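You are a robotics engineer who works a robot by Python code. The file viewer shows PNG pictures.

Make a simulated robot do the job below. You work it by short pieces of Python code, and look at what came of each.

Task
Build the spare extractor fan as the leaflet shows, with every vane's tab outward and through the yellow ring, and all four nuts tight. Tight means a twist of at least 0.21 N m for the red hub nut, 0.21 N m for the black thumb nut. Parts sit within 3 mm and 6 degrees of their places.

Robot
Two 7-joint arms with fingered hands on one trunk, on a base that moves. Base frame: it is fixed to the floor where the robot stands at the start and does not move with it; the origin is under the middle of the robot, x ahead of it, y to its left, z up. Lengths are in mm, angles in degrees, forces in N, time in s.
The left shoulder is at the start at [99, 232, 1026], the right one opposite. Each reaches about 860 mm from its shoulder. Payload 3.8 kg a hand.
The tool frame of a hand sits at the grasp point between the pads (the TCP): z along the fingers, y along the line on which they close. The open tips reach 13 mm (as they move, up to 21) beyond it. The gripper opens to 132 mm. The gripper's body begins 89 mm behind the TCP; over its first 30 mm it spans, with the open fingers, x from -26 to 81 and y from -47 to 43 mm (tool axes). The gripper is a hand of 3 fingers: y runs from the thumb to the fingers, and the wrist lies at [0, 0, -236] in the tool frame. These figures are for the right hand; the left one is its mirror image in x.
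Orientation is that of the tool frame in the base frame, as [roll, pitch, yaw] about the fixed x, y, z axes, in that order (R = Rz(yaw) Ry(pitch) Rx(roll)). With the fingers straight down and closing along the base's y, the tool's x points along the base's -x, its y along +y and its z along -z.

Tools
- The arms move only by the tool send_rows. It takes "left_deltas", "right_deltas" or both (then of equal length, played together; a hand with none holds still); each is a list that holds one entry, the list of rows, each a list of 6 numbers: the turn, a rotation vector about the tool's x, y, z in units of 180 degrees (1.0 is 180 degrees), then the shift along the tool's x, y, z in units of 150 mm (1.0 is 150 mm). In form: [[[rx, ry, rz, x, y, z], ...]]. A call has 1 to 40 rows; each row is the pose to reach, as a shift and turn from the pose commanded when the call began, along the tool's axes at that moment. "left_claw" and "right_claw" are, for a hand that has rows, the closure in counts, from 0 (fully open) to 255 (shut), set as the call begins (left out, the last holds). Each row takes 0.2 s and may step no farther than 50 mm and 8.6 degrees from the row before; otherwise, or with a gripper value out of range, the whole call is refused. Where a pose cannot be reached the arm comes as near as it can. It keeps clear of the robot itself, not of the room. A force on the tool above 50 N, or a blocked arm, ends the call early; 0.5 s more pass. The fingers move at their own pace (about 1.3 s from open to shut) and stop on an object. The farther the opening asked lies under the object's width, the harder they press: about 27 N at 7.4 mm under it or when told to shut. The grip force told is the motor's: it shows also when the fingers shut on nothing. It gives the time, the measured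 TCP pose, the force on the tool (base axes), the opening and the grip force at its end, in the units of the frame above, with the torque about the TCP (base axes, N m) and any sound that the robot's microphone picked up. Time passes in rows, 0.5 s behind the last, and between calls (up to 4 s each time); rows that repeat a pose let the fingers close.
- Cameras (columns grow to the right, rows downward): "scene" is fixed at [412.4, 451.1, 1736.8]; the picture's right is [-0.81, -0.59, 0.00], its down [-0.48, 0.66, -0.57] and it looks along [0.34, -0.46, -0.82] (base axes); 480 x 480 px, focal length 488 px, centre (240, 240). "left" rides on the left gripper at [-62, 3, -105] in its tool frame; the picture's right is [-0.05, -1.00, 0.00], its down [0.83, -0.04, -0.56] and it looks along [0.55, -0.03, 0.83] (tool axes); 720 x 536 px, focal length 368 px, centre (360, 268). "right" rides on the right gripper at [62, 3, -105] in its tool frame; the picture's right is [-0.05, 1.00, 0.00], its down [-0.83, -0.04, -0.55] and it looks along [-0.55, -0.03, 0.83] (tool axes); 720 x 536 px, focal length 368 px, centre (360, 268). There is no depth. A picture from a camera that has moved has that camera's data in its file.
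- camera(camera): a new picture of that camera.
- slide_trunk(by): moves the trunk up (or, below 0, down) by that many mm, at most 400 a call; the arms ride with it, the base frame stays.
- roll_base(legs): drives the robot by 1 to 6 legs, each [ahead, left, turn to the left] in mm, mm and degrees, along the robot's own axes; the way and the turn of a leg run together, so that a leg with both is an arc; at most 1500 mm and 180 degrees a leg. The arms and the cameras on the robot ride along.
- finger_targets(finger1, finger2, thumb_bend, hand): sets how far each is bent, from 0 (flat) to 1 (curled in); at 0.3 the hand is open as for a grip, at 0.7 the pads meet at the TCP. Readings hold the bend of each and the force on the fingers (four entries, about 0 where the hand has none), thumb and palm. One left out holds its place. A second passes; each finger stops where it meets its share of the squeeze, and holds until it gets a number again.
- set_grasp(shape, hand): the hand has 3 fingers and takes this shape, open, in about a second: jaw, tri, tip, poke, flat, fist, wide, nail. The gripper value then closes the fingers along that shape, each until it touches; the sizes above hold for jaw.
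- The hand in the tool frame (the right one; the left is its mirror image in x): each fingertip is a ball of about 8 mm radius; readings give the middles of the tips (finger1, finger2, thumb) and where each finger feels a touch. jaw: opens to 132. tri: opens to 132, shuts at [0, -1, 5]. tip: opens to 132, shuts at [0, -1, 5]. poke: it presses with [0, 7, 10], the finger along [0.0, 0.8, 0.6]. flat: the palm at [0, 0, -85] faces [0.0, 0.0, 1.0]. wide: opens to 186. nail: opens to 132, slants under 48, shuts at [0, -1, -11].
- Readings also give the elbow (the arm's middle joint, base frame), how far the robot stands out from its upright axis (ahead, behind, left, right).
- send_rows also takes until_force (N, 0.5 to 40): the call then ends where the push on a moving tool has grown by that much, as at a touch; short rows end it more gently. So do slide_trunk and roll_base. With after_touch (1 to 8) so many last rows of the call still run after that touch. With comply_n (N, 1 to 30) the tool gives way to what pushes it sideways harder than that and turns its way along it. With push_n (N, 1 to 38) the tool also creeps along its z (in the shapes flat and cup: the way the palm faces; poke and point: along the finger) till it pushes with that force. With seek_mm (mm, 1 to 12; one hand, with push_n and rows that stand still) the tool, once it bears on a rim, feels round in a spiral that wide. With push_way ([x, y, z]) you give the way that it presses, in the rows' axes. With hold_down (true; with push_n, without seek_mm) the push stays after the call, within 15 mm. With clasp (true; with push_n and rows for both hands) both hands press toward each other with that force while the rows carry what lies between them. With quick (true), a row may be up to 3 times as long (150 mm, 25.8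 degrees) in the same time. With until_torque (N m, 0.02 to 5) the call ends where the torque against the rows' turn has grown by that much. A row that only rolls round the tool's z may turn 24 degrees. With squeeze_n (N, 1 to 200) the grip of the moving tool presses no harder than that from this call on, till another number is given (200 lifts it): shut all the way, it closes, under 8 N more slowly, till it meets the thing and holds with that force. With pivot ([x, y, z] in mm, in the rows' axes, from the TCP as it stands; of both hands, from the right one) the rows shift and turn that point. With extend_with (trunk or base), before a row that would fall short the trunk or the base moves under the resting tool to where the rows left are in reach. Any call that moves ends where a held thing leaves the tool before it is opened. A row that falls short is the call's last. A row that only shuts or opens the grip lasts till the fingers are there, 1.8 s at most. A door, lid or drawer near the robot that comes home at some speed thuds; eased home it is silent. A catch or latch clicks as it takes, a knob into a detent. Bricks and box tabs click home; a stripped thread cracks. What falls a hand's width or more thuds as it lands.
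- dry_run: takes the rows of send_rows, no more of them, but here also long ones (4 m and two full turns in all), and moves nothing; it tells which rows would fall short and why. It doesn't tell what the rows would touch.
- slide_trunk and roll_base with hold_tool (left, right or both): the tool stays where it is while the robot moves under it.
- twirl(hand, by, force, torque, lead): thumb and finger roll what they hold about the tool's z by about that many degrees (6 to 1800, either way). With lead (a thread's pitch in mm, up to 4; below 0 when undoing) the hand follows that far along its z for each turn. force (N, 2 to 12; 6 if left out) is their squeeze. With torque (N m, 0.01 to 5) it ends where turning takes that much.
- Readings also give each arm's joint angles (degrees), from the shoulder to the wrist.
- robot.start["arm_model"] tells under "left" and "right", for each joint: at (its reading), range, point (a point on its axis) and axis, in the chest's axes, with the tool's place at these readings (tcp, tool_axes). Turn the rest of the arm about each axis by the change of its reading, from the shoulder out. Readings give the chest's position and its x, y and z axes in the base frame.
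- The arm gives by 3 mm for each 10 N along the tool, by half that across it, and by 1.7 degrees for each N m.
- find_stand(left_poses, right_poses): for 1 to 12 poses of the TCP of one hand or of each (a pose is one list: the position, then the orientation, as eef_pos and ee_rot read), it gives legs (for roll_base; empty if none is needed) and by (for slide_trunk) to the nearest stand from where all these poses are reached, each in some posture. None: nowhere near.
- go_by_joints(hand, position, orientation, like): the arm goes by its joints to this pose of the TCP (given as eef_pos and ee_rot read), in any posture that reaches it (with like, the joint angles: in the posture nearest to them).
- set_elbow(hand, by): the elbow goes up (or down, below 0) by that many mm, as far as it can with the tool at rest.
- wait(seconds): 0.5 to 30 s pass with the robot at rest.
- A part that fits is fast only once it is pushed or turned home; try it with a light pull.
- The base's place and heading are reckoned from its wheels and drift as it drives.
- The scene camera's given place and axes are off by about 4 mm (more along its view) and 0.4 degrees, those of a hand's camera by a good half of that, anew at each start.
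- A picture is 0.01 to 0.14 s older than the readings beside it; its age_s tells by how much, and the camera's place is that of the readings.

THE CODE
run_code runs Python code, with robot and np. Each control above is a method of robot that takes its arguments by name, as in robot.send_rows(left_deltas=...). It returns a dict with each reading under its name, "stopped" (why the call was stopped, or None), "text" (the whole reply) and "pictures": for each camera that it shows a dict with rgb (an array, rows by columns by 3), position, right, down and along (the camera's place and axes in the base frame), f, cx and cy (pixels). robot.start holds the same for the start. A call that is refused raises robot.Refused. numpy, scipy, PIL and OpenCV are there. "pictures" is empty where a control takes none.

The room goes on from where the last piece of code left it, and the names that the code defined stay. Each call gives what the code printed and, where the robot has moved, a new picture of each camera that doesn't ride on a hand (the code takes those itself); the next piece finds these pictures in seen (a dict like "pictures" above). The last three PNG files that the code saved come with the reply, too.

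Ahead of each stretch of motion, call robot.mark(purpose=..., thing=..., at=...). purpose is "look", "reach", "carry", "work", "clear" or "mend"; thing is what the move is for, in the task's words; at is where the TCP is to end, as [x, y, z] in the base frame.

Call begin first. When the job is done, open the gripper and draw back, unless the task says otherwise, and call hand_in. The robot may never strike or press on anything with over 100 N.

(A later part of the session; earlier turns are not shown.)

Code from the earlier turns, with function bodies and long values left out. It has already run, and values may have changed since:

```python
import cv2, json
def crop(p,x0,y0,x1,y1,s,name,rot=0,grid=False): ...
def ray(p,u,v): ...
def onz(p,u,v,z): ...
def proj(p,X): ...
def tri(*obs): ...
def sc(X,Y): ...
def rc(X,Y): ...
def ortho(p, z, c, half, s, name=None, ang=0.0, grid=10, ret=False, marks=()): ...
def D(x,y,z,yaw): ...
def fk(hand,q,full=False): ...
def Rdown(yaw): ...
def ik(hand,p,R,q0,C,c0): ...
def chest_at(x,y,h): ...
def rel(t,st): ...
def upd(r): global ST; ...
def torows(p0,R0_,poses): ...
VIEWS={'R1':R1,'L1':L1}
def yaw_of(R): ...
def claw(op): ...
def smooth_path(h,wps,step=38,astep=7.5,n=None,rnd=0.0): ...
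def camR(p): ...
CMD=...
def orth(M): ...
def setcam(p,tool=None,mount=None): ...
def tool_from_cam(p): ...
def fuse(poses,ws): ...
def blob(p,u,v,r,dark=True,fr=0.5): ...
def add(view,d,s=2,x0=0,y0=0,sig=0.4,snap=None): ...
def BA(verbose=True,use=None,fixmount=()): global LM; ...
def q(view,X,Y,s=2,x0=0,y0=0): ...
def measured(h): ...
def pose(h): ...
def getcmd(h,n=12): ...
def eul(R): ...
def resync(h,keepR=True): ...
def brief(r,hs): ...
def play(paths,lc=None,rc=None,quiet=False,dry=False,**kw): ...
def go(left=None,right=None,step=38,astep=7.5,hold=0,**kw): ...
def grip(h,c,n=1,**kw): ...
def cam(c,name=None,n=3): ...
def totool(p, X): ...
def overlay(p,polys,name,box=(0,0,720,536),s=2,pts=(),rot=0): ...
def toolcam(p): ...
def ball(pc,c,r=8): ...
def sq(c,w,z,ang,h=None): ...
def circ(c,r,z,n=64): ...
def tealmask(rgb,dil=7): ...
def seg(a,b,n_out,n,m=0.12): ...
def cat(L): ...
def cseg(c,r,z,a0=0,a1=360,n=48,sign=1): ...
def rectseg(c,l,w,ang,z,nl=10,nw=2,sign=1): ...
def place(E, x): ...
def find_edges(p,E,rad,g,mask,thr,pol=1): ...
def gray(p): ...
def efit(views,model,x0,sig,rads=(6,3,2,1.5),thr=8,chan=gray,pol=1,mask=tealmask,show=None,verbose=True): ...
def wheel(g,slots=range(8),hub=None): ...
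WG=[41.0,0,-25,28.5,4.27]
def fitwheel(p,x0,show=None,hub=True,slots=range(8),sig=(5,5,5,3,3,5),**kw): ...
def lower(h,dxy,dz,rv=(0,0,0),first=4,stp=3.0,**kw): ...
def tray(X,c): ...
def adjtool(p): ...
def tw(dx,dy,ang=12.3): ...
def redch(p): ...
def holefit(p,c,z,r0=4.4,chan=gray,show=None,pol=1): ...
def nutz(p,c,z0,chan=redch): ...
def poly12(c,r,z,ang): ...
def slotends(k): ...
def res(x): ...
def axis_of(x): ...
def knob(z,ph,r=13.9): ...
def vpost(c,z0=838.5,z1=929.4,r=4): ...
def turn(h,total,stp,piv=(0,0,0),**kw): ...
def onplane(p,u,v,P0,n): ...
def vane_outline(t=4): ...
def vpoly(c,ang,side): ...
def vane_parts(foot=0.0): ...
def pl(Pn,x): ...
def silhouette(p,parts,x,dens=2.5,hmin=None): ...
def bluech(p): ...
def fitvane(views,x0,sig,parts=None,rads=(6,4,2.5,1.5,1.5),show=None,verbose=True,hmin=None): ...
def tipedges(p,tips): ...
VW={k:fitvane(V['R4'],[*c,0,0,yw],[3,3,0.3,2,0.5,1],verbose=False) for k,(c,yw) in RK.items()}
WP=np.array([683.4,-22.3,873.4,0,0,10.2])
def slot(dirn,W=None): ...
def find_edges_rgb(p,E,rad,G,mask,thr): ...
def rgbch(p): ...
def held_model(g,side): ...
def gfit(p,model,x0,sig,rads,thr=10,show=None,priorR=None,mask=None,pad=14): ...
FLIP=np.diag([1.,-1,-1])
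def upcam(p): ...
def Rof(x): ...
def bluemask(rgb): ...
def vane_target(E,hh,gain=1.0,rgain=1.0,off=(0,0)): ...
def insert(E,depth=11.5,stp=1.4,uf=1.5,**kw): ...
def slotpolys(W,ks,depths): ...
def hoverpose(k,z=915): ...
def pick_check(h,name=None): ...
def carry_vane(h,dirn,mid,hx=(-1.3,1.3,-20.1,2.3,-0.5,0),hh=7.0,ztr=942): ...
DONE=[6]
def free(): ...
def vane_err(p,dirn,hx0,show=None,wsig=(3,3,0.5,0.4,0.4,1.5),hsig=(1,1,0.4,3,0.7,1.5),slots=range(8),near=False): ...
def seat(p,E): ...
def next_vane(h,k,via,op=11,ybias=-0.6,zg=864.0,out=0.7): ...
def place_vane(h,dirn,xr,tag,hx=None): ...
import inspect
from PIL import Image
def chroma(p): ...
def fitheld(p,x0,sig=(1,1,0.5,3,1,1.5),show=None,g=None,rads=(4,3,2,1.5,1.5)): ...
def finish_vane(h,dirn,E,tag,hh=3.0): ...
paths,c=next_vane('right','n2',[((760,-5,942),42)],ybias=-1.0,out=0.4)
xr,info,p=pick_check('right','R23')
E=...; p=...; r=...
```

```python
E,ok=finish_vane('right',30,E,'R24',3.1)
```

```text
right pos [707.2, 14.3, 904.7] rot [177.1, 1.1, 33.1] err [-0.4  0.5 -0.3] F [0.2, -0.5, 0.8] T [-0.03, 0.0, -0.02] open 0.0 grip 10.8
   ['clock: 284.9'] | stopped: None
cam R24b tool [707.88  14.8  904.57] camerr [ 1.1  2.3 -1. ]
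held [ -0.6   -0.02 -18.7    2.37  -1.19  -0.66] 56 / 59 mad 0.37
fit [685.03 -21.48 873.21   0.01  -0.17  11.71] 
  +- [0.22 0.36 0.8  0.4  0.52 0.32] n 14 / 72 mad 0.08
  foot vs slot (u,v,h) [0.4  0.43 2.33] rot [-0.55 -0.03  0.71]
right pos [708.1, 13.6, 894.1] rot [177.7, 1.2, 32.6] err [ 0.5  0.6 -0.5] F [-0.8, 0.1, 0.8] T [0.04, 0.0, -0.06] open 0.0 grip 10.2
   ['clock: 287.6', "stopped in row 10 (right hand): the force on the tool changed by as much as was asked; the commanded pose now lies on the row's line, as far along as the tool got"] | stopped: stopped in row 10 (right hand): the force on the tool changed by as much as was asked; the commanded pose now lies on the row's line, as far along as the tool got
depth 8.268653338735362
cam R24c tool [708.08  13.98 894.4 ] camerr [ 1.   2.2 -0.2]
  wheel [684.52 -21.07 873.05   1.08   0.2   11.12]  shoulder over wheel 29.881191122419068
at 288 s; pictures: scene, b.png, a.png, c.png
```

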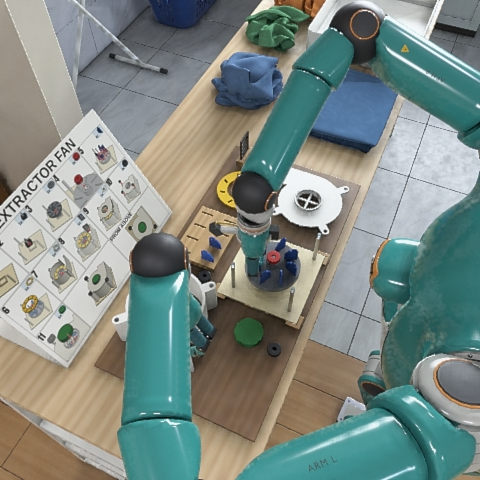

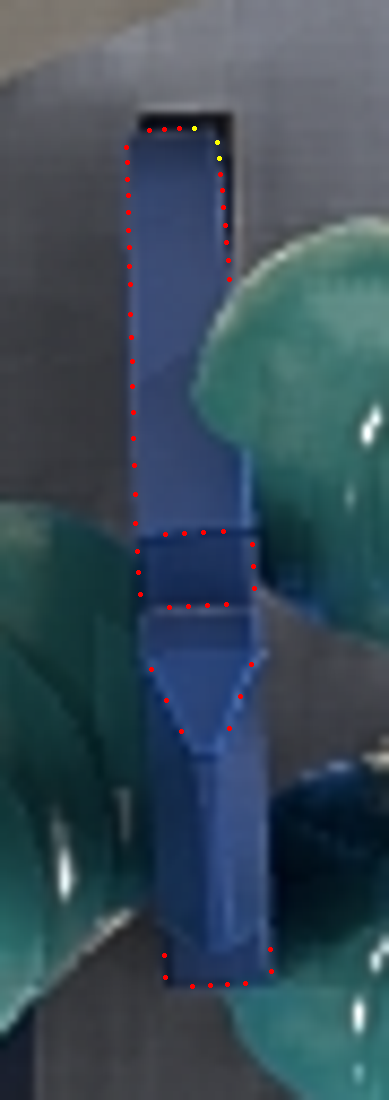

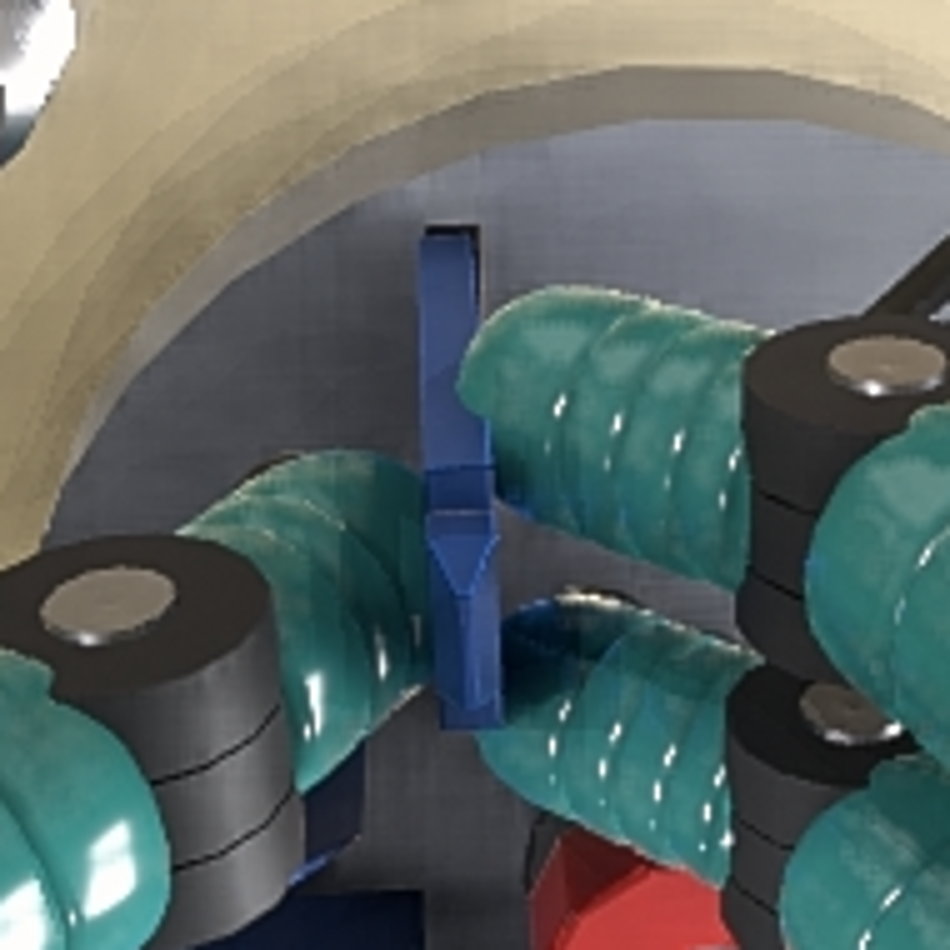

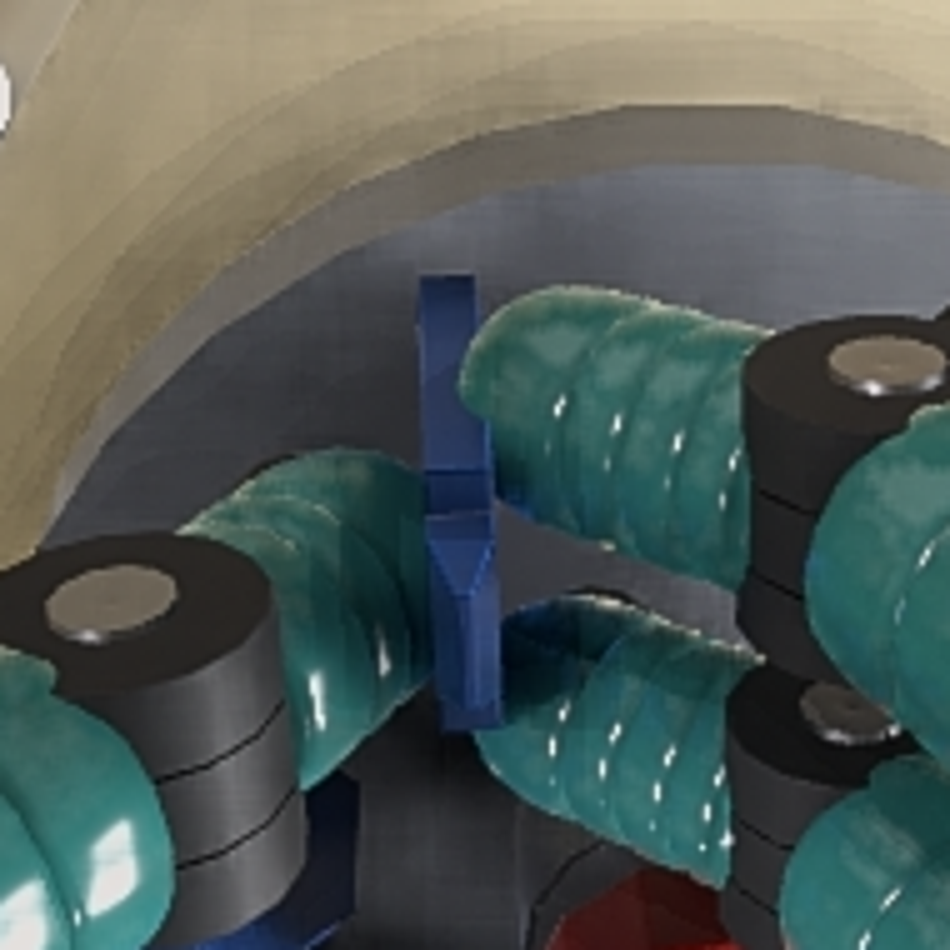

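```python
DONE.append(1)
print(r['left_fingertips'],r['left_shape'],r['left_bend'],r['right_bend'])
print({k:np.round(v,1).tolist() for k,v in LM.items()})
c=np.array([880,-175,837.])
for k,p in VIEWS.items():
    uv=proj(p,c[None])[0];d=(c-p['position'])@p['along']
    if d>0 and 30<uv[0]<p['rgb'].shape[1]-30 and 20<uv[1]<p['rgb'].shape[0]-20: print(k,uv.round(),round(d),(p['position']).round())
```

```text
[[-12.4, 31.5, 4.9], [12.1, 31.1, 5.1], [0.2, -31.1, 3.8]] tip [0.56, 0.56, 0.56] [0.7, 0.7, 0.7]
{'c1': [613.9, -128.6, 838.2], 'c2': [576.1, 47.8, 838.7], 'c3': [789.9, -89.4, 834.9], 'covA': [672.0, -319.3, 844.5], 'covB': [646.4, -181.2, 844.6], 'covC': [772.1, -157.6, 845.1], 'cross': [725.2, -233.2, 844.4], 'h1': [741.9, 109.7, 908.5], 'h2': [867.2, 136.1, 908.5], 'h3': [838.3, 273.1, 908.9], 'k0': [662.2, -54.3, 845.4], 'k1': [652.1, -1.2, 847.3], 'k2': [702.7, 9.6, 846.7], 'k3': [713.3, -41.6, 845.9], 'm0': [783.5, 333.2, 852.5], 'm1': [825.7, 341.8, 853.0], 'm2': [835.1, 298.9, 852.3], 'm3': [791.5, 290.5, 852.8], 'mtip': [809.0, 316.1, 894.6], 'n1': [795.3, 72.6, 845.9], 'n2': [580.7, 121.1, 846.1], 'n3': [750.0, 299.4, 845.9], 'p1': [629.1, -106.4, 930.1], 'p2': [604.4, 31.8, 929.9], 'p3': [730.2, 54.6, 929.8], 'q0': [609.4, 233.8, 860.9], 'q1': [612.9, 221.7, 860.8], 'q2': [601.0, 218.2, 860.7], 'q3': [597.3, 229.9, 860.4], 'r0': [924.9, -173.1, 836.9], 'r1': [912.0, -205.8, 837.0], 'r2': [879.9, -220.2, 836.8], 'r3': [847.2, -207.4, 836.8], 'r4': [832.9, -175.0, 836.9], 'r5': [846.0, -142.3, 836.5], 'r6': [878.2, -128.1, 836.6], 'r7': [910.8, -141.0, 836.7], 'red': [842.4, 75.3, 846.0], 'rk0': [789.0, 48.3, 842.6], 'rk1': [889.2, 69.8, 843.5], 's0i': [630.5, 239.9, 844.7], 's0o': [658.4, 236.2, 844.8], 's1i': [633.0, 218.1, 844.9], 's1o': [649.8, 195.4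, 845.0], 's2i': [619.1, 200.6, 844.6], 's2o': [615.3, 172.8, 845.1], 's3i': [597.3, 198.2, 844.7], 's3o': [574.9, 181.3, 844.8], 's4i': [580.1, 211.9, 845.2], 's4o': [552.0, 215.8, 845.1], 's5i': [577.4, 233.9, 844.9], 's5o': [560.4, 256.4, 844.9], 's6i': [591.0, 251.0, 844.9], 's6o': [595.0, 279.2, 844.7], 's7i': [613.0, 253.6, 844.8], 's7o': [635.7, 270.8, 845.0], 'st0': [805.0, 93.1, 841.0], 'st1': [853.9, 103.3, 839.6], 'st2': [855.1, 95.9, 841.5], 'st3': [806.2, 85.6, 840.9], 'tc': [845.5, 350.7, 831.3]}
R1 [307. 258.] 506 [ 606. -137. 1267.]
L2 [325. 500.] 503 [ 786.  362. 1079.]
R2 [362. 283.] 467 [ 651. -325. 1215.]
S [241. 189.] 1193 [ 413.  455. 1744.]
L4 [573. 463.] 260 [667.  37. 975.]
L5 [581. 485.] 249 [666.  36. 961.]
L6 [531. 379.] 322 [ 666.   37. 1049.]
L8 [536. 391.] 311 [ 668.   36. 1037.]
L9 [572. 444.] 268 [671.  36. 992.]
L10 [528. 369.] 330 [ 668.   36. 1061.]
L11 [528. 369.] 330 [ 668.   37. 1061.]
L12 [326. 469.] 308 [827. 133. 999.]
L13 [353. 496.] 299 [829. 141. 982.]
L17 [538. 404.] 305 [ 670.   42. 1027.]
L18 [545. 421.] 293 [ 669.   42. 1012.]
L19 [549. 419.] 290 [ 668.   38. 1012.]
L20 [549. 419.] 290 [ 668.   38. 1012.]
L21 [552. 418.] 289 [ 667.   36. 1011.]
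R3 [363. 283.] 466 [ 652. -326. 1215.]
L32 [414. 479.] 503 [ 674.  309. 1092.]
L33 [415. 480.] 503 [ 675.  309. 1092.]
L34 [414. 479.] 503 [ 674.  310. 1092.]
L35 [414. 479.] 503 [ 674.  309. 1092.]
R13 [ 49. 375.] 254 [ 603.  -86. 1016.]
R14 [ 37. 385.] 245 [ 606.  -87. 1009.]
R16 [104. 266.] 158 [777. -81. 970.]
R17a [272. 466.] 330 [ 582.  -12. 1015.]
R17b [268. 477.] 321 [ 583.  -17. 1009.]
R18a [268. 477.] 321 [ 583.  -17. 1009.]
R18b [268. 468.] 326 [ 583.  -12. 1009.]
R18c [267. 477.] 319 [583. -12. 998.]
R19 [604. 284.] 162 [957. -54. 968.]
R20a [485. 457.] 334 [ 619.   59. 1013.]
R20b [481. 455.] 333 [ 619.   58. 1008.]
R20c [484. 466.] 325 [619.  59. 998.]
at 288 s; pictures: none, as the robot has not moved
```

```python
crop(VIEWS['R19'],440,130,720,480,3,'a.png',grid=20)
crop(VIEWS['R16'],0,100,280,450,3,'b.png',grid=20)
crop(VIEWS['R2'],290,210,440,350,7,'c.png',grid=10)
```

```text
at 288 s; pictures: a.png, b.png, c.png
```

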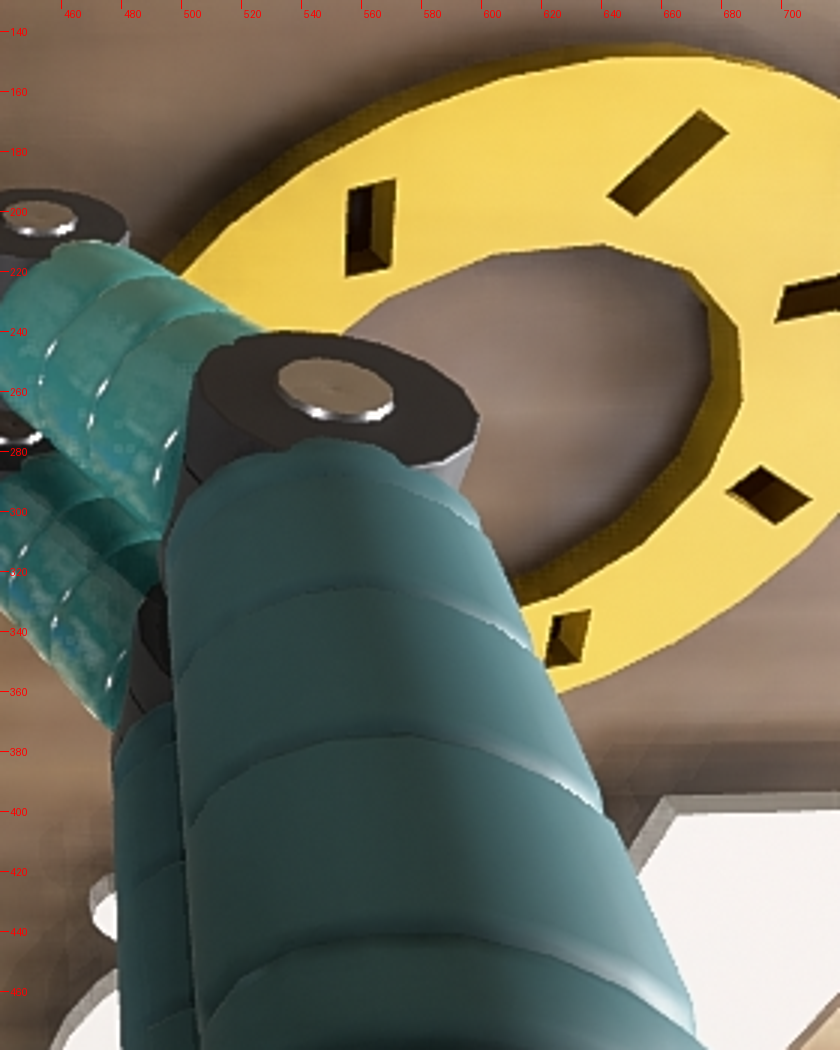

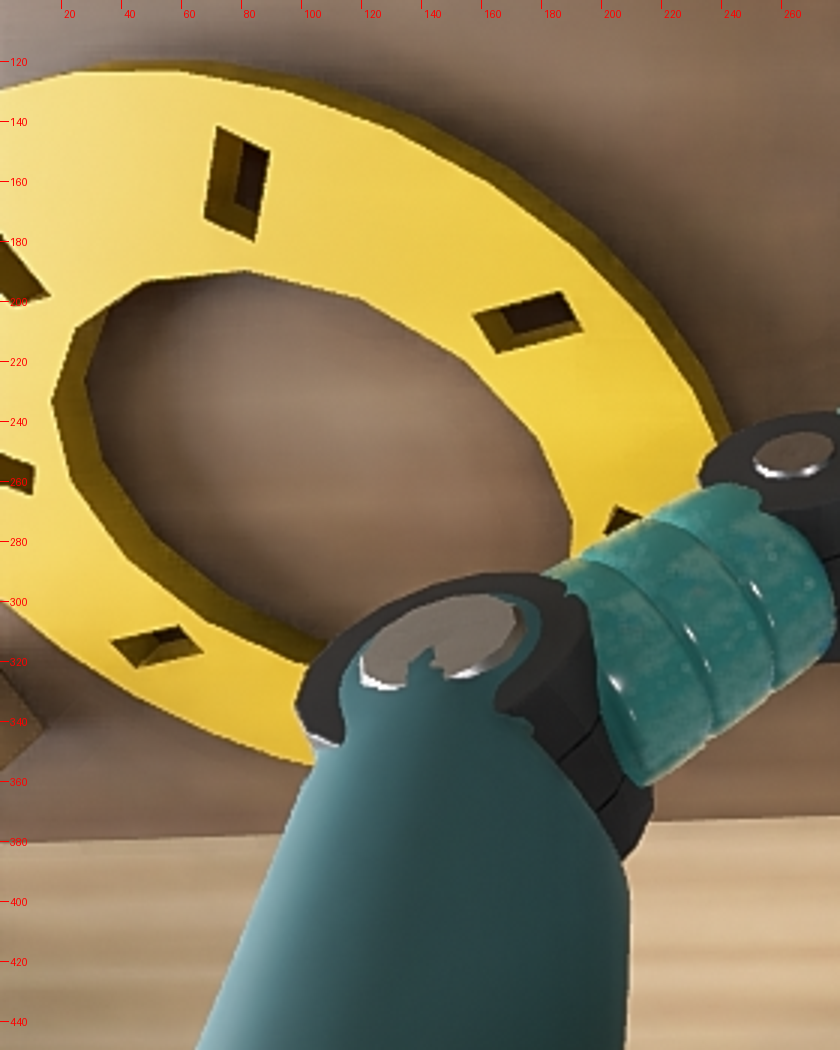

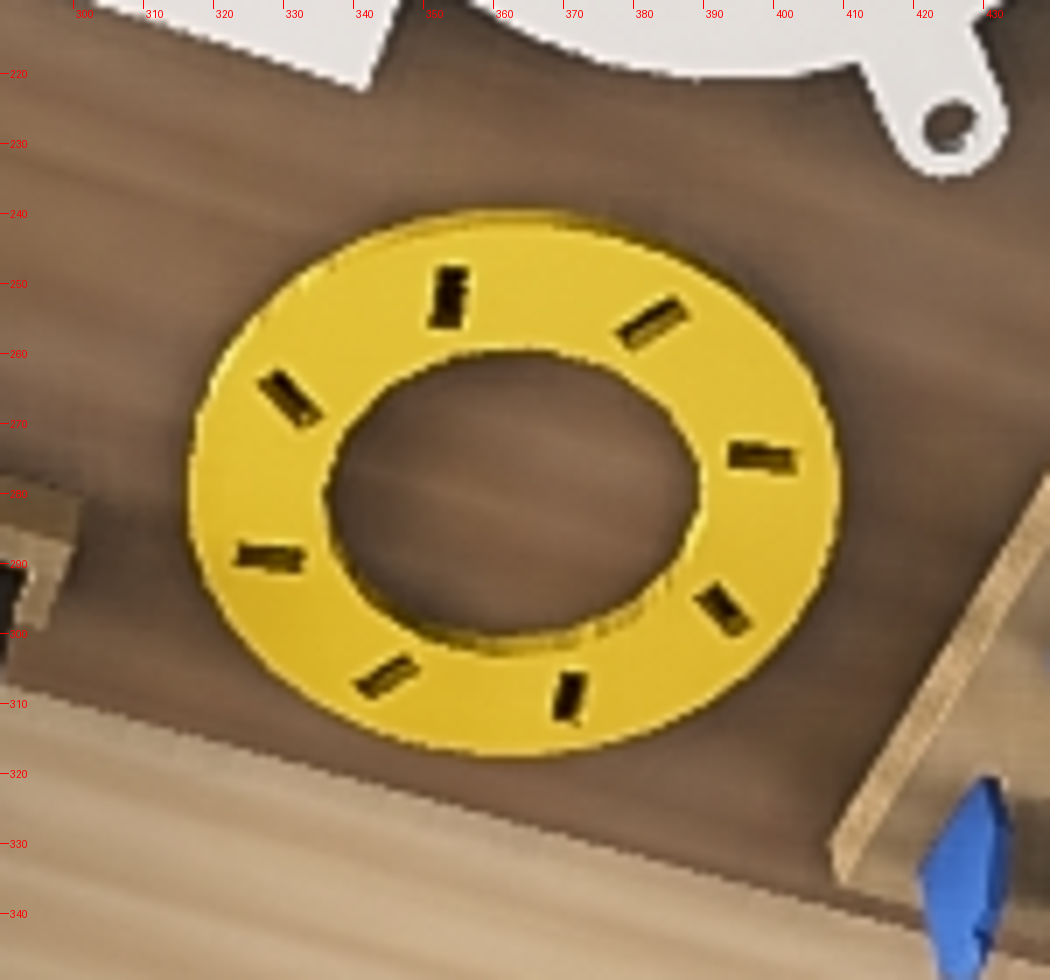

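```python
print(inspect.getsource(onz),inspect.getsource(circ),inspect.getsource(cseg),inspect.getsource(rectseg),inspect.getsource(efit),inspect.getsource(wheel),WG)
def P3(v,pts,o,s,z): return np.array([onz(VIEWS[v],np.array(o)+np.array(a)/s,z) for a in pts])
c=np.array([879.5,-175])
for v,o,pts in [('R19',(440,130),[(347,188),(396,180),(388,267),(346,277)]),('R19',(440,130),[(699,109),(729,132),(635,215),(607,195)]),('R16',(0,100),[(216,125),(270,151),(254,241),(203,217)]),('R16',(0,100),[(471,314),(560,291),(584,331),(497,354)])]:
    X=P3(v,pts,o,3,836.8)[:,:2];m=X.mean(0);e=np.roll(X,-1,0)-X;L=np.linalg.norm(e,axis=1);d=e[L.argmax()];d*=np.sign(d@(m-c))
    print(v,m,L,'R',np.linalg.norm(m-c),'ang',np.degrees(np.arctan2(*(m-c)[::-1])),'dir',np.degrees(np.arctan2(d[1],d[0])))
```

```text
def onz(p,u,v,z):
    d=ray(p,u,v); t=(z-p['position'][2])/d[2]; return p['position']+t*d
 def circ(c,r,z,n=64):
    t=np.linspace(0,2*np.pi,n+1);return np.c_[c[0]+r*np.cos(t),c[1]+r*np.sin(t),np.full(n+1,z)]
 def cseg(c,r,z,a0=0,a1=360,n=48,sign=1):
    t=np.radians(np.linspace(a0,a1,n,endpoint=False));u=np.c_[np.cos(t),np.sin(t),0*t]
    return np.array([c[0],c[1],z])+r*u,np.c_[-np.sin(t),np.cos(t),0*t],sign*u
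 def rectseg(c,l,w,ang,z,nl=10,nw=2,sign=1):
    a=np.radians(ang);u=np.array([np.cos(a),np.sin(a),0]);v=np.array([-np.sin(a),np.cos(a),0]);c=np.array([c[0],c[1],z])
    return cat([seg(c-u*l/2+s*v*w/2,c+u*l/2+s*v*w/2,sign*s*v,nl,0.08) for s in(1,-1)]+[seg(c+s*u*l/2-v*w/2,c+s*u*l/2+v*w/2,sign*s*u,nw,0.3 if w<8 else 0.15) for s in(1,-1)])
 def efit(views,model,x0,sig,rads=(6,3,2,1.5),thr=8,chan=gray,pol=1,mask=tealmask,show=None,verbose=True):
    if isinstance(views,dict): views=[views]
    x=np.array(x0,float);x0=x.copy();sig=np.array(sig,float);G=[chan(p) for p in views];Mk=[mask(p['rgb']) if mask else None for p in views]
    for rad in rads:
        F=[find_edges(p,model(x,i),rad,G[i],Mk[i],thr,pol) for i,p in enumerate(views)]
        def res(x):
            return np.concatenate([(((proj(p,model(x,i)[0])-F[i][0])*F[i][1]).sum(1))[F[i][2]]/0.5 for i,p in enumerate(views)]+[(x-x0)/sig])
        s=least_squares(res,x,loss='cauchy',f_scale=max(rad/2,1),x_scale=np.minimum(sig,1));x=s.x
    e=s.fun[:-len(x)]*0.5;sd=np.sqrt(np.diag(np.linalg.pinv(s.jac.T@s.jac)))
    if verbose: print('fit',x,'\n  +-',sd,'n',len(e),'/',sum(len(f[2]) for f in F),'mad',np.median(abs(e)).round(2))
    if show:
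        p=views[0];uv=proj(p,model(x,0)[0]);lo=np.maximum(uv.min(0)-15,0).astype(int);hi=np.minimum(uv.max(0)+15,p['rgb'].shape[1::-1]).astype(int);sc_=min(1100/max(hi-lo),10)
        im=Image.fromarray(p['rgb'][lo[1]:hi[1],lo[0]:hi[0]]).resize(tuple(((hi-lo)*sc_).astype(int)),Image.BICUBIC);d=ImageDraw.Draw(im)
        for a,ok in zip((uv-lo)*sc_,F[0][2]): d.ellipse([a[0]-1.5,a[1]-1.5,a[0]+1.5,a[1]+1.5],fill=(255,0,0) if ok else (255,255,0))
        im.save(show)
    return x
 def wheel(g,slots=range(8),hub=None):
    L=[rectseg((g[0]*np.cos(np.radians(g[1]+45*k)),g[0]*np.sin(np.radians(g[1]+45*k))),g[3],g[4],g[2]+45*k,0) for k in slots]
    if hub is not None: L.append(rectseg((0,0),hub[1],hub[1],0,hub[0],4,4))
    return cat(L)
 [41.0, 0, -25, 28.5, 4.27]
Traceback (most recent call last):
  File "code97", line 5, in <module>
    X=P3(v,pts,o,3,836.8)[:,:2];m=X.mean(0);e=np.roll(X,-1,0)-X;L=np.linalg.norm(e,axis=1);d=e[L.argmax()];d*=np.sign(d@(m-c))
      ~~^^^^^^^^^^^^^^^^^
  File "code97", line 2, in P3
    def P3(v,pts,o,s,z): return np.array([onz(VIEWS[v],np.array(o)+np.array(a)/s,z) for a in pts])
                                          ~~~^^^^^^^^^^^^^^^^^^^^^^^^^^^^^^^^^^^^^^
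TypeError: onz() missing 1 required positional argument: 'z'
at 288 s; pictures: none, as the robot has not moved
```

```python
def P3(v,pts,o,s,z): return np.array([onz(VIEWS[v] if isinstance(v,str) else v,*(np.array(o)+np.array(a)/s),z) for a in pts])
c=np.array([879.5,-175])
for v,o,pts in [('R19',(440,130),[(347,188),(396,180),(388,267),(346,277)]),('R19',(440,130),[(699,109),(729,132),(635,215),(607,195)]),('R16',(0,100),[(216,125),(270,151),(254,241),(203,217)]),('R16',(0,100),[(471,314),(560,291),(584,331),(497,354)])]:
    X=P3(v,pts,o,3,836.8)[:,:2];m=X.mean(0);e=np.roll(X,-1,0)-X;L=np.linalg.norm(e,axis=1);d=e[L.argmax()];d*=np.sign(d@(m-c))
    print(v,m,L,'R',np.linalg.norm(m-c),'ang',np.degrees(np.arctan2(*(m-c)[::-1])),'dir',np.degrees(np.arctan2(d[1],d[0])))
# ring model: frame as the wheel's (slot k along the vane at 45k-25), slot centre at u=uc from the vane's centre
RG=dict(uc=5.75,l=13.5,w=5.0,ro=59.,ri=32.)
def ringmodel(g,rim=True,slots=range(8)):
    L=[]
    for k in slots:
        a=np.radians(45*k);b=np.radians(45*k-25);L.append(rectseg((41*np.cos(a)+g['uc']*np.cos(b),41*np.sin(a)+g['uc']*np.sin(b)),g['l'],g['w'],45*k-25,0,5,2))
    if rim: L+=[cseg((0,0),g['ro'],0,n=64),cseg((0,0),g['ri'],0,n=32)]
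    return cat(L)
def yel(p):
    f=p['rgb'].astype(np.float32);return cv2.GaussianBlur(f[...,0]*0.5+f[...,1]*0.5,(0,0),0.5)
for v in ('R19','R16','R2'):
    def m(x,i):
        g=dict(RG,uc=x[6],l=x[7],w=x[8]);return place(ringmodel(g,rim=False),x[:6])
    x=efit(VIEWS[v],m,[879.5,-175,836.8,0,0,5,5.75,13.5,5],[3,3,1,.3,.3,3,1,2,1],rads=(6,4,3,2,1.5),chan=yel,thr=25,show={'R19':'a.png','R16':'b.png','R2':'c.png'}[v])
```

```text
R19 [ 911.7  -140.34] [ 5.89 12.31  5.26 12.88] R 47.30867249750085 ang 47.09888116244817 dir 25.21011320270134
R19 [ 925.87 -172.5 ] [ 5.73 12.71  5.42 12.69] R 46.435264951798516 ang 3.0872023229906724 dir -22.14602160057569
R16 [ 834.04 -174.46] [ 5.93 12.85  5.86 12.76] R 45.463625941967734 ang 179.32571935533844 dir 158.97688146447186
R16 [ 847.03 -141.64] [12.73  5.82 12.76  5.95] R 46.55237527225059 ang 134.2266224799181 dir 114.27699305034416
fit [ 879.73 -173.86  836.4     0.04   -0.07    4.05    5.43   12.78    5.77] 
  +- [0.61 0.95 1.04 0.18 0.12 0.2  0.4  0.15 0.09] n 60 / 112 mad 0.09
fit [ 880.23 -173.48  836.87    0.04    0.02    4.04    5.55   12.79    5.83] 
  +- [0.69 0.62 0.88 0.15 0.12 0.17 0.34 0.15 0.08] n 55 / 112 mad 0.07
fit [ 879.05 -174.01  836.77   -0.02    0.06    4.12    5.42   12.45    5.37] 
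  +- [0.59 0.4  0.97 0.23 0.24 0.16 0.2  0.28 0.18] n 112 / 112 mad 0.1
at 288 s; pictures: a.png, b.png, c.png
```

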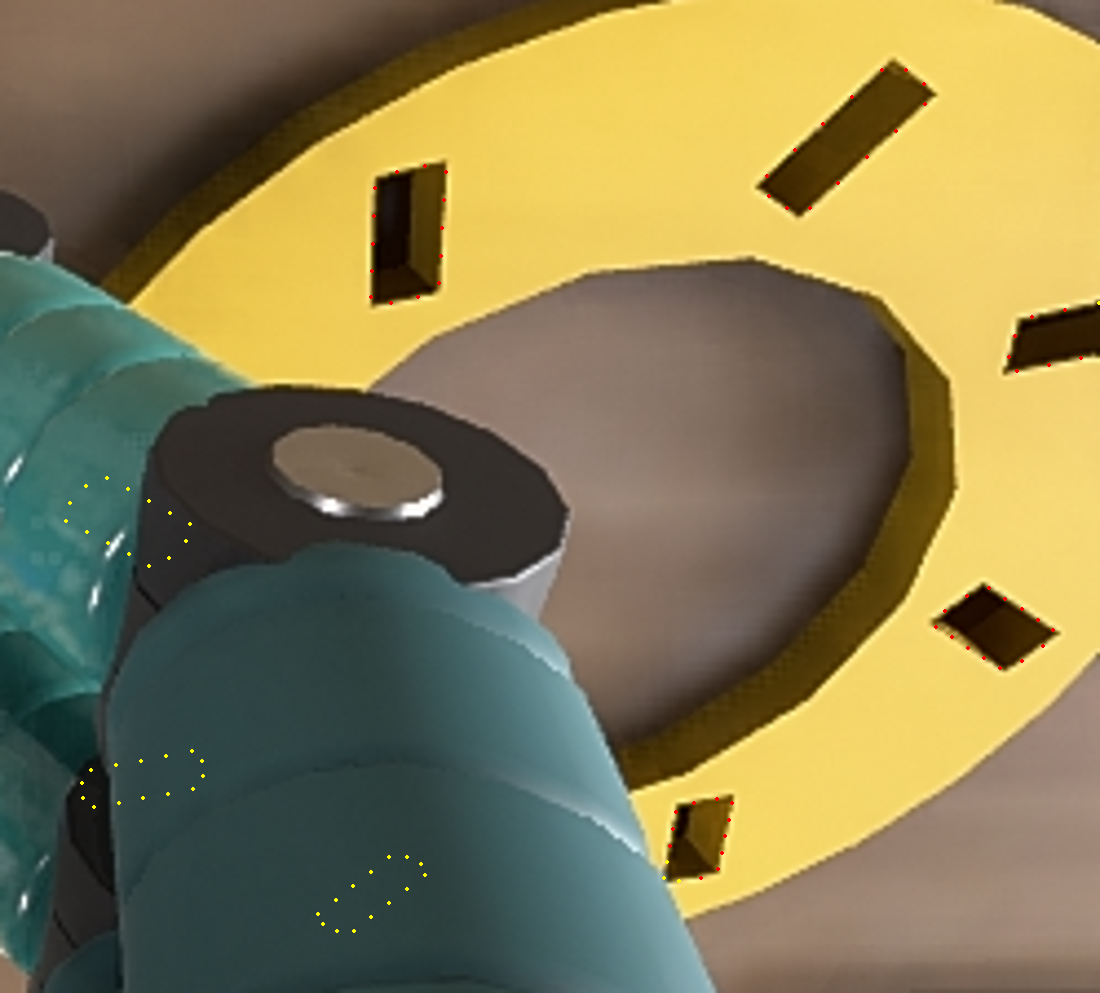

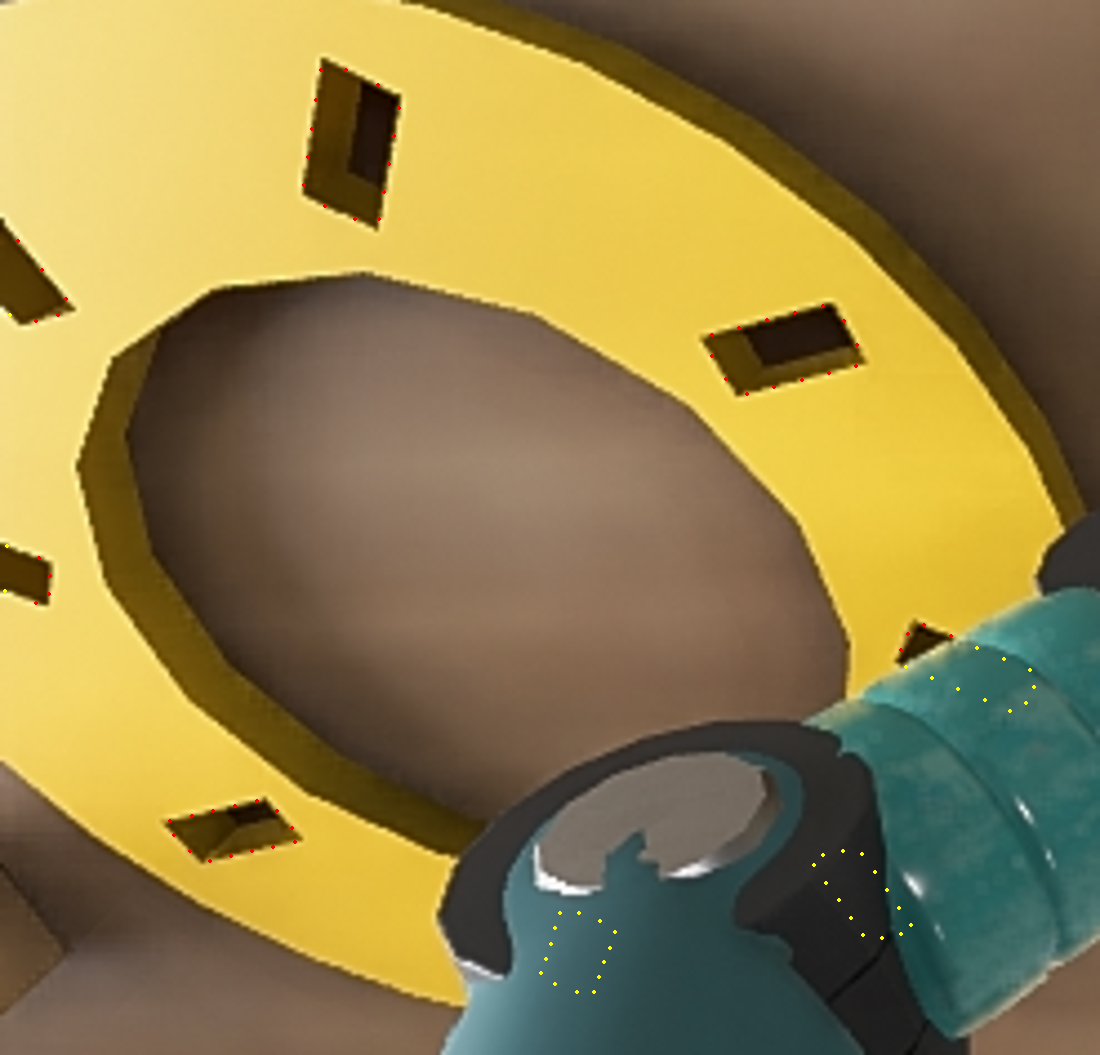

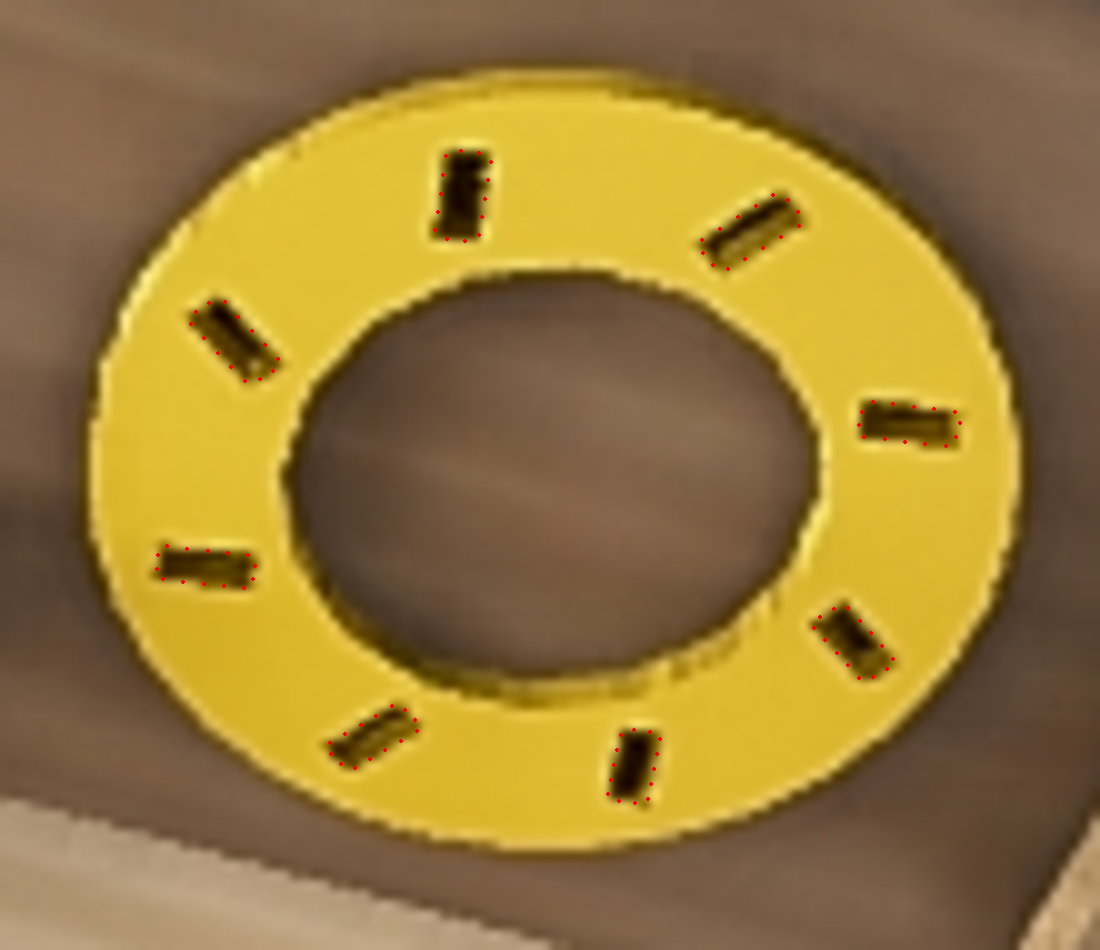

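```python
RG.update(uc=5.5,l=12.8,w=5.8);RP=np.array([879.9,-173.8,836.8,0,0,4.05])
print('cover corner',onz(VIEWS['R2'],342.6,222.8,844),'holder',onz(VIEWS['R2'],301,281,845),onz(VIEWS['R2'],298,299,845))
def rack_goal(k,ybias=-0.6,zg=864.,out=0.7):
    x=VW[k];u=np.array([np.cos(np.radians(x[5])),np.sin(np.radians(x[5]))]);v=np.array([-u[1],u[0]])
    return np.r_[x[:2]+out*u+ybias*v,zg]
def W_(h,w): return [((np.array(a,float),Rdown(b)) if np.isscalar(b) else (np.array(a,float),b)) for a,b in w]
def both(pa):
    N=max(len(p) for p in pa.values());return {h:p+[p[-1]]*(N-len(p)) for h,p in pa.items()}
g=rack_goal('n1',ybias=-1.2,out=-0.2)
p,Rr=CMD['right']
pr=smooth_path('right',W_('right',[(p+[0,0,14],Rr),(p+[0,0,42],33),((770,-80,975),58),((880,-205,985),94)]))
pl_=smooth_path('left',W_('left',[((790,90,975),-25),(np.r_[g[:2],930],12),(np.r_[g[:2],897],12)]))
pl_=[CMD['left']]*2+pl_[:-1]+[(np.r_[g[:2],z],Rdown(12)) for z in (896,893)]
paths=both({'left':pl_,'right':pr});print(len(pl_),len(pr))
print([round(float(np.linalg.norm(a[0]-b[0]))) for a,b in zip(paths['left'],paths['right'])])
x=play(paths,dry=True)
```

```text
cover corner [ 817.33 -241.11  844.  ] holder [ 912.94 -243.94  845.  ] [ 940.24 -234.19  845.  ]
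18 11
[250, 251, 265, 269, 274, 279, 283, 288, 293, 299, 294, 277, 260, 244, 228, 224, 231, 232]
18 every row is in reach
at 288 s; pictures: scene
```

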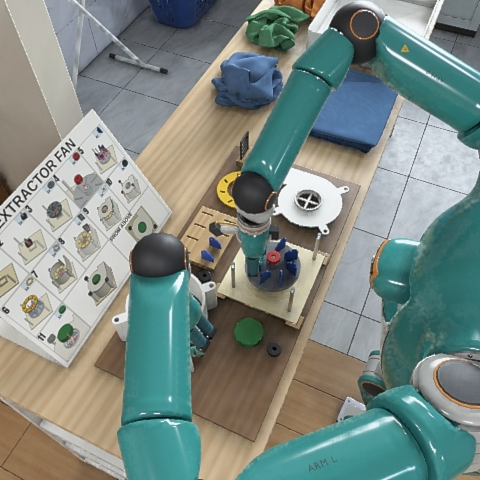

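```python
robot.mark(purpose="clear",thing="vane",at=[708,14,936])
grip('right',claw(9))
g=rack_goal('n1',ybias=-1.6,out=-0.4)
p,Rr=CMD['right']
pr=smooth_path('right',W_('right',[(p+[0,0,14],Rr),(p+[0,0,42],33),((770,-80,975),58),((880,-205,985),94)]))
pl_=smooth_path('left',W_('left',[((790,90,975),-25),(np.r_[g[:2],930],12),(np.r_[g[:2],897],12)]))
pl_=[CMD['left']]*1+pl_[:-1]+[(np.r_[g[:2],z],Rdown(12)) for z in (895,883,873,867,864)]
robot.mark(purpose="reach",thing="vane",at=g.round(1).tolist())
r=play(both({'left':pl_,'right':pr}),lc=claw(12))
p=cam('left','L40');crop(p,200,100,520,400,3,'b.png');Image.fromarray(cam('right','R25')['rgb']).save('c.png')
xr,info,p=pick_check('left','L40');info['im'].save('a.png');print(r['left_joint angles'],r['left_fingertips'])
```

```text
right pos [708.3, 13.5, 893.8] rot [177.7, 1.2, 32.6] err [ 0.7  0.5 -0.8] F [-0.2, -0.1, -0.7] T [0.02, -0.01, -0.03] open 7.6 grip 0.1
   ['clock: 288.6'] | stopped: None
   tips [[12.7, 11.5, 5.9], [-12.3, 11.9, 5.1], [0.5, -13.7, 4.2]] ff [0.1, 0.0, 0.0, 0.0, 0.1, 0.0] {}
left pos [823.5, -0.8, 865.1] rot [179.8, -0.2, 11.7] err [ 1.8 -0.1  1.1] F [0.8, -1.0, -0.1] T [-0.02, 0.01, -0.01] open 10.7 grip 0.0
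right pos [880.4, -206.8, 984.5] rot [-179.8, 0.0, 93.8] err [ 0.4 -1.8 -0.5] F [1.5, -0.5, -0.4] T [0.0, -0.01, 0.03] open 8.0 grip 0.1
   ['clock: 292.9'] | stopped: None
cam L40 tool [822.16  -1.29 864.39] camerr [ 0.  -1.5  0.3]
cam R25 tool [ 880.86 -205.11  984.45] camerr [ 2.   1.  -1.1]
cam L40 tool [822.16  -1.29 864.39] camerr [ 0.  -1.5  0.3]
  in rack [ -2.51   1.62 -20.09   0.58   0.44   0.78] 61 0.16
[99.7, 23.9, -80.3, 68.8, -90.7, 81.5, 157.5] [[-12.4, 14.2, 5.5], [11.7, 13.8, 5.4], [0.4, -14.3, 3.9]]
at 293 s; pictures: scene, b.png, c.png, a.png
```

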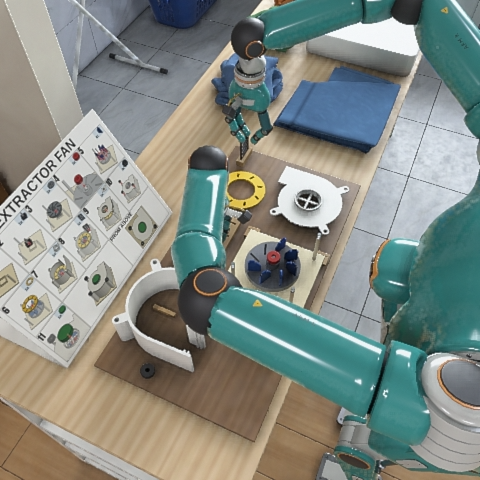

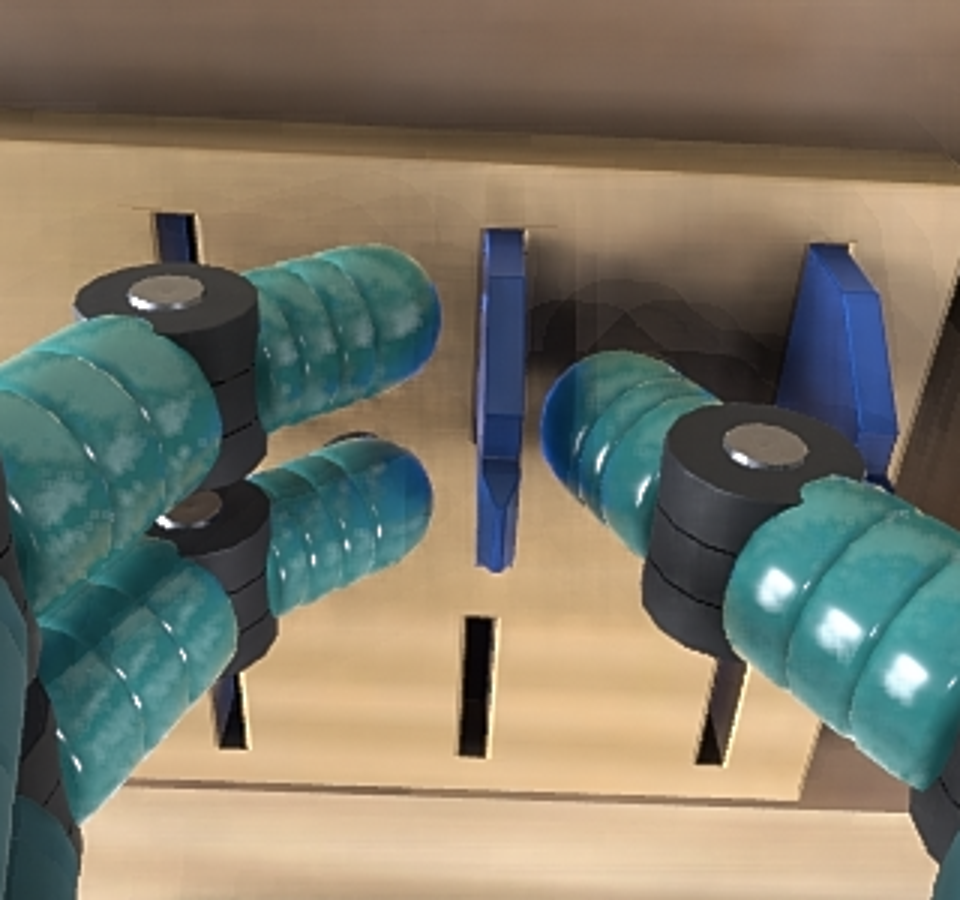

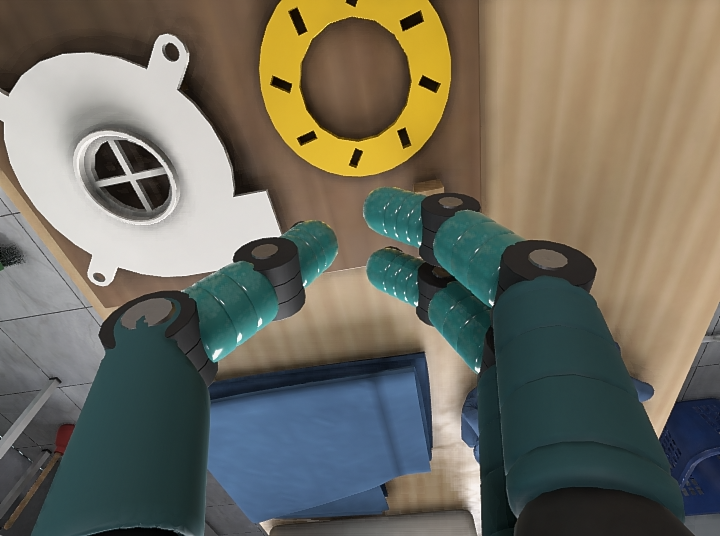

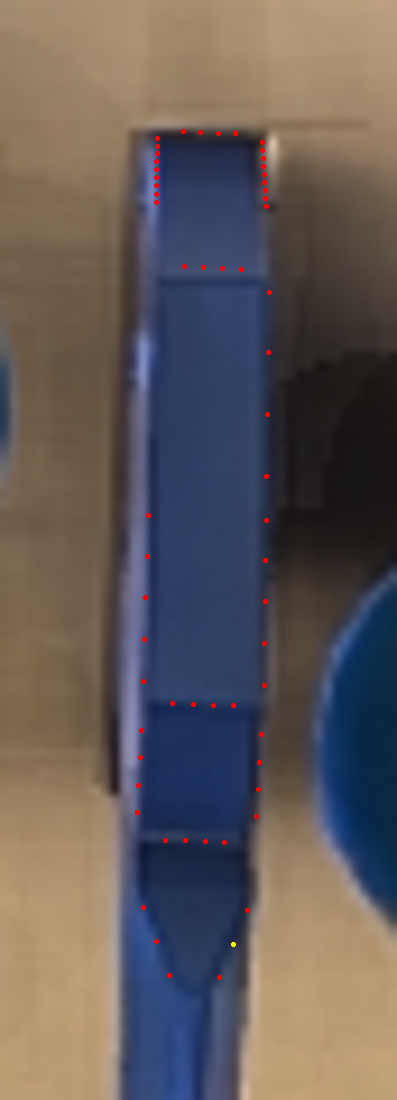

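```python
p0,R0=CMD['left'];d=R0@FLIP@np.array([xr[0]+0.8,xr[1]-0.3,0])
play({'left':[(p0+d,R0)]},quiet=True)
grip('left',255,squeeze_n=10)
WP[:2]=[683.7,-22.6];WP[5]=11.8
hx=[-0.6,0.3,-19.4,2.0,0.3,0.3]
r=carry_vane('left',-15,(770,-8,0),hx)
print(r['left_joint angles'])
cam('left',n=1)
p=cam('left','L41a');crop(p,200,100,520,400,3,'c.png');E=vane_err(p,-15,hx,show='a.png',slots=free())
```

```text
left pos [820.7, -0.7, 863.6] rot [179.8, -0.2, 11.7] err [ 1.  -0.9 -0.4] F [0.7, 1.0, -0.4] T [-0.03, 0.01, -0.03] open 0.2 grip 9.7
   ['clock: 294.5'] | stopped: None
   tips [[-11.5, 7.5, 5.4], [12.3, 7.7, 5.7], [0.1, -9.5, 3.8]] ff [2.9, 2.7, 0.0, 0.0, 5.5, 0.0] {'left_touch': [[-10.5, 2.2, 5.8], [10.3, 1.8, 4.5], [0.3, -2.1, 4.2]]}
left pos [725.6, -14.0, 909.5] rot [177.8, -0.6, -13.7] err [ 1.2 -0.   0.3] F [0.6, -0.4, -0.1] T [-0.01, 0.0, 0.01] open 0.9 grip 10.0
   ['clock: 297.6'] | stopped: None
[101.4, 33.7, -78.1, 97.8, -89.0, 82.5, 151.7]
cam None tool [724.2  -14.15 909.72] camerr [-1.4 -0.5  1.2]
cam L41a tool [724.2  -14.15 909.72] camerr [-1.4 -0.5  1.2]
held [ -0.31   0.68 -19.21   3.21   0.98  -1.15] 48 / 62 mad 0.16
fit [682.9  -21.85 872.61   0.01  -0.04  11.8 ] 
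  +- [0.18 0.23 0.47 0.4  0.4  0.39] n 21 / 48 mad 0.14
  foot vs slot (u,v,h) [ 1.06 -0.23  7.55] rot [ 1.09  0.51 -1.59]
at 298 s; pictures: scene, c.png, a.png
```

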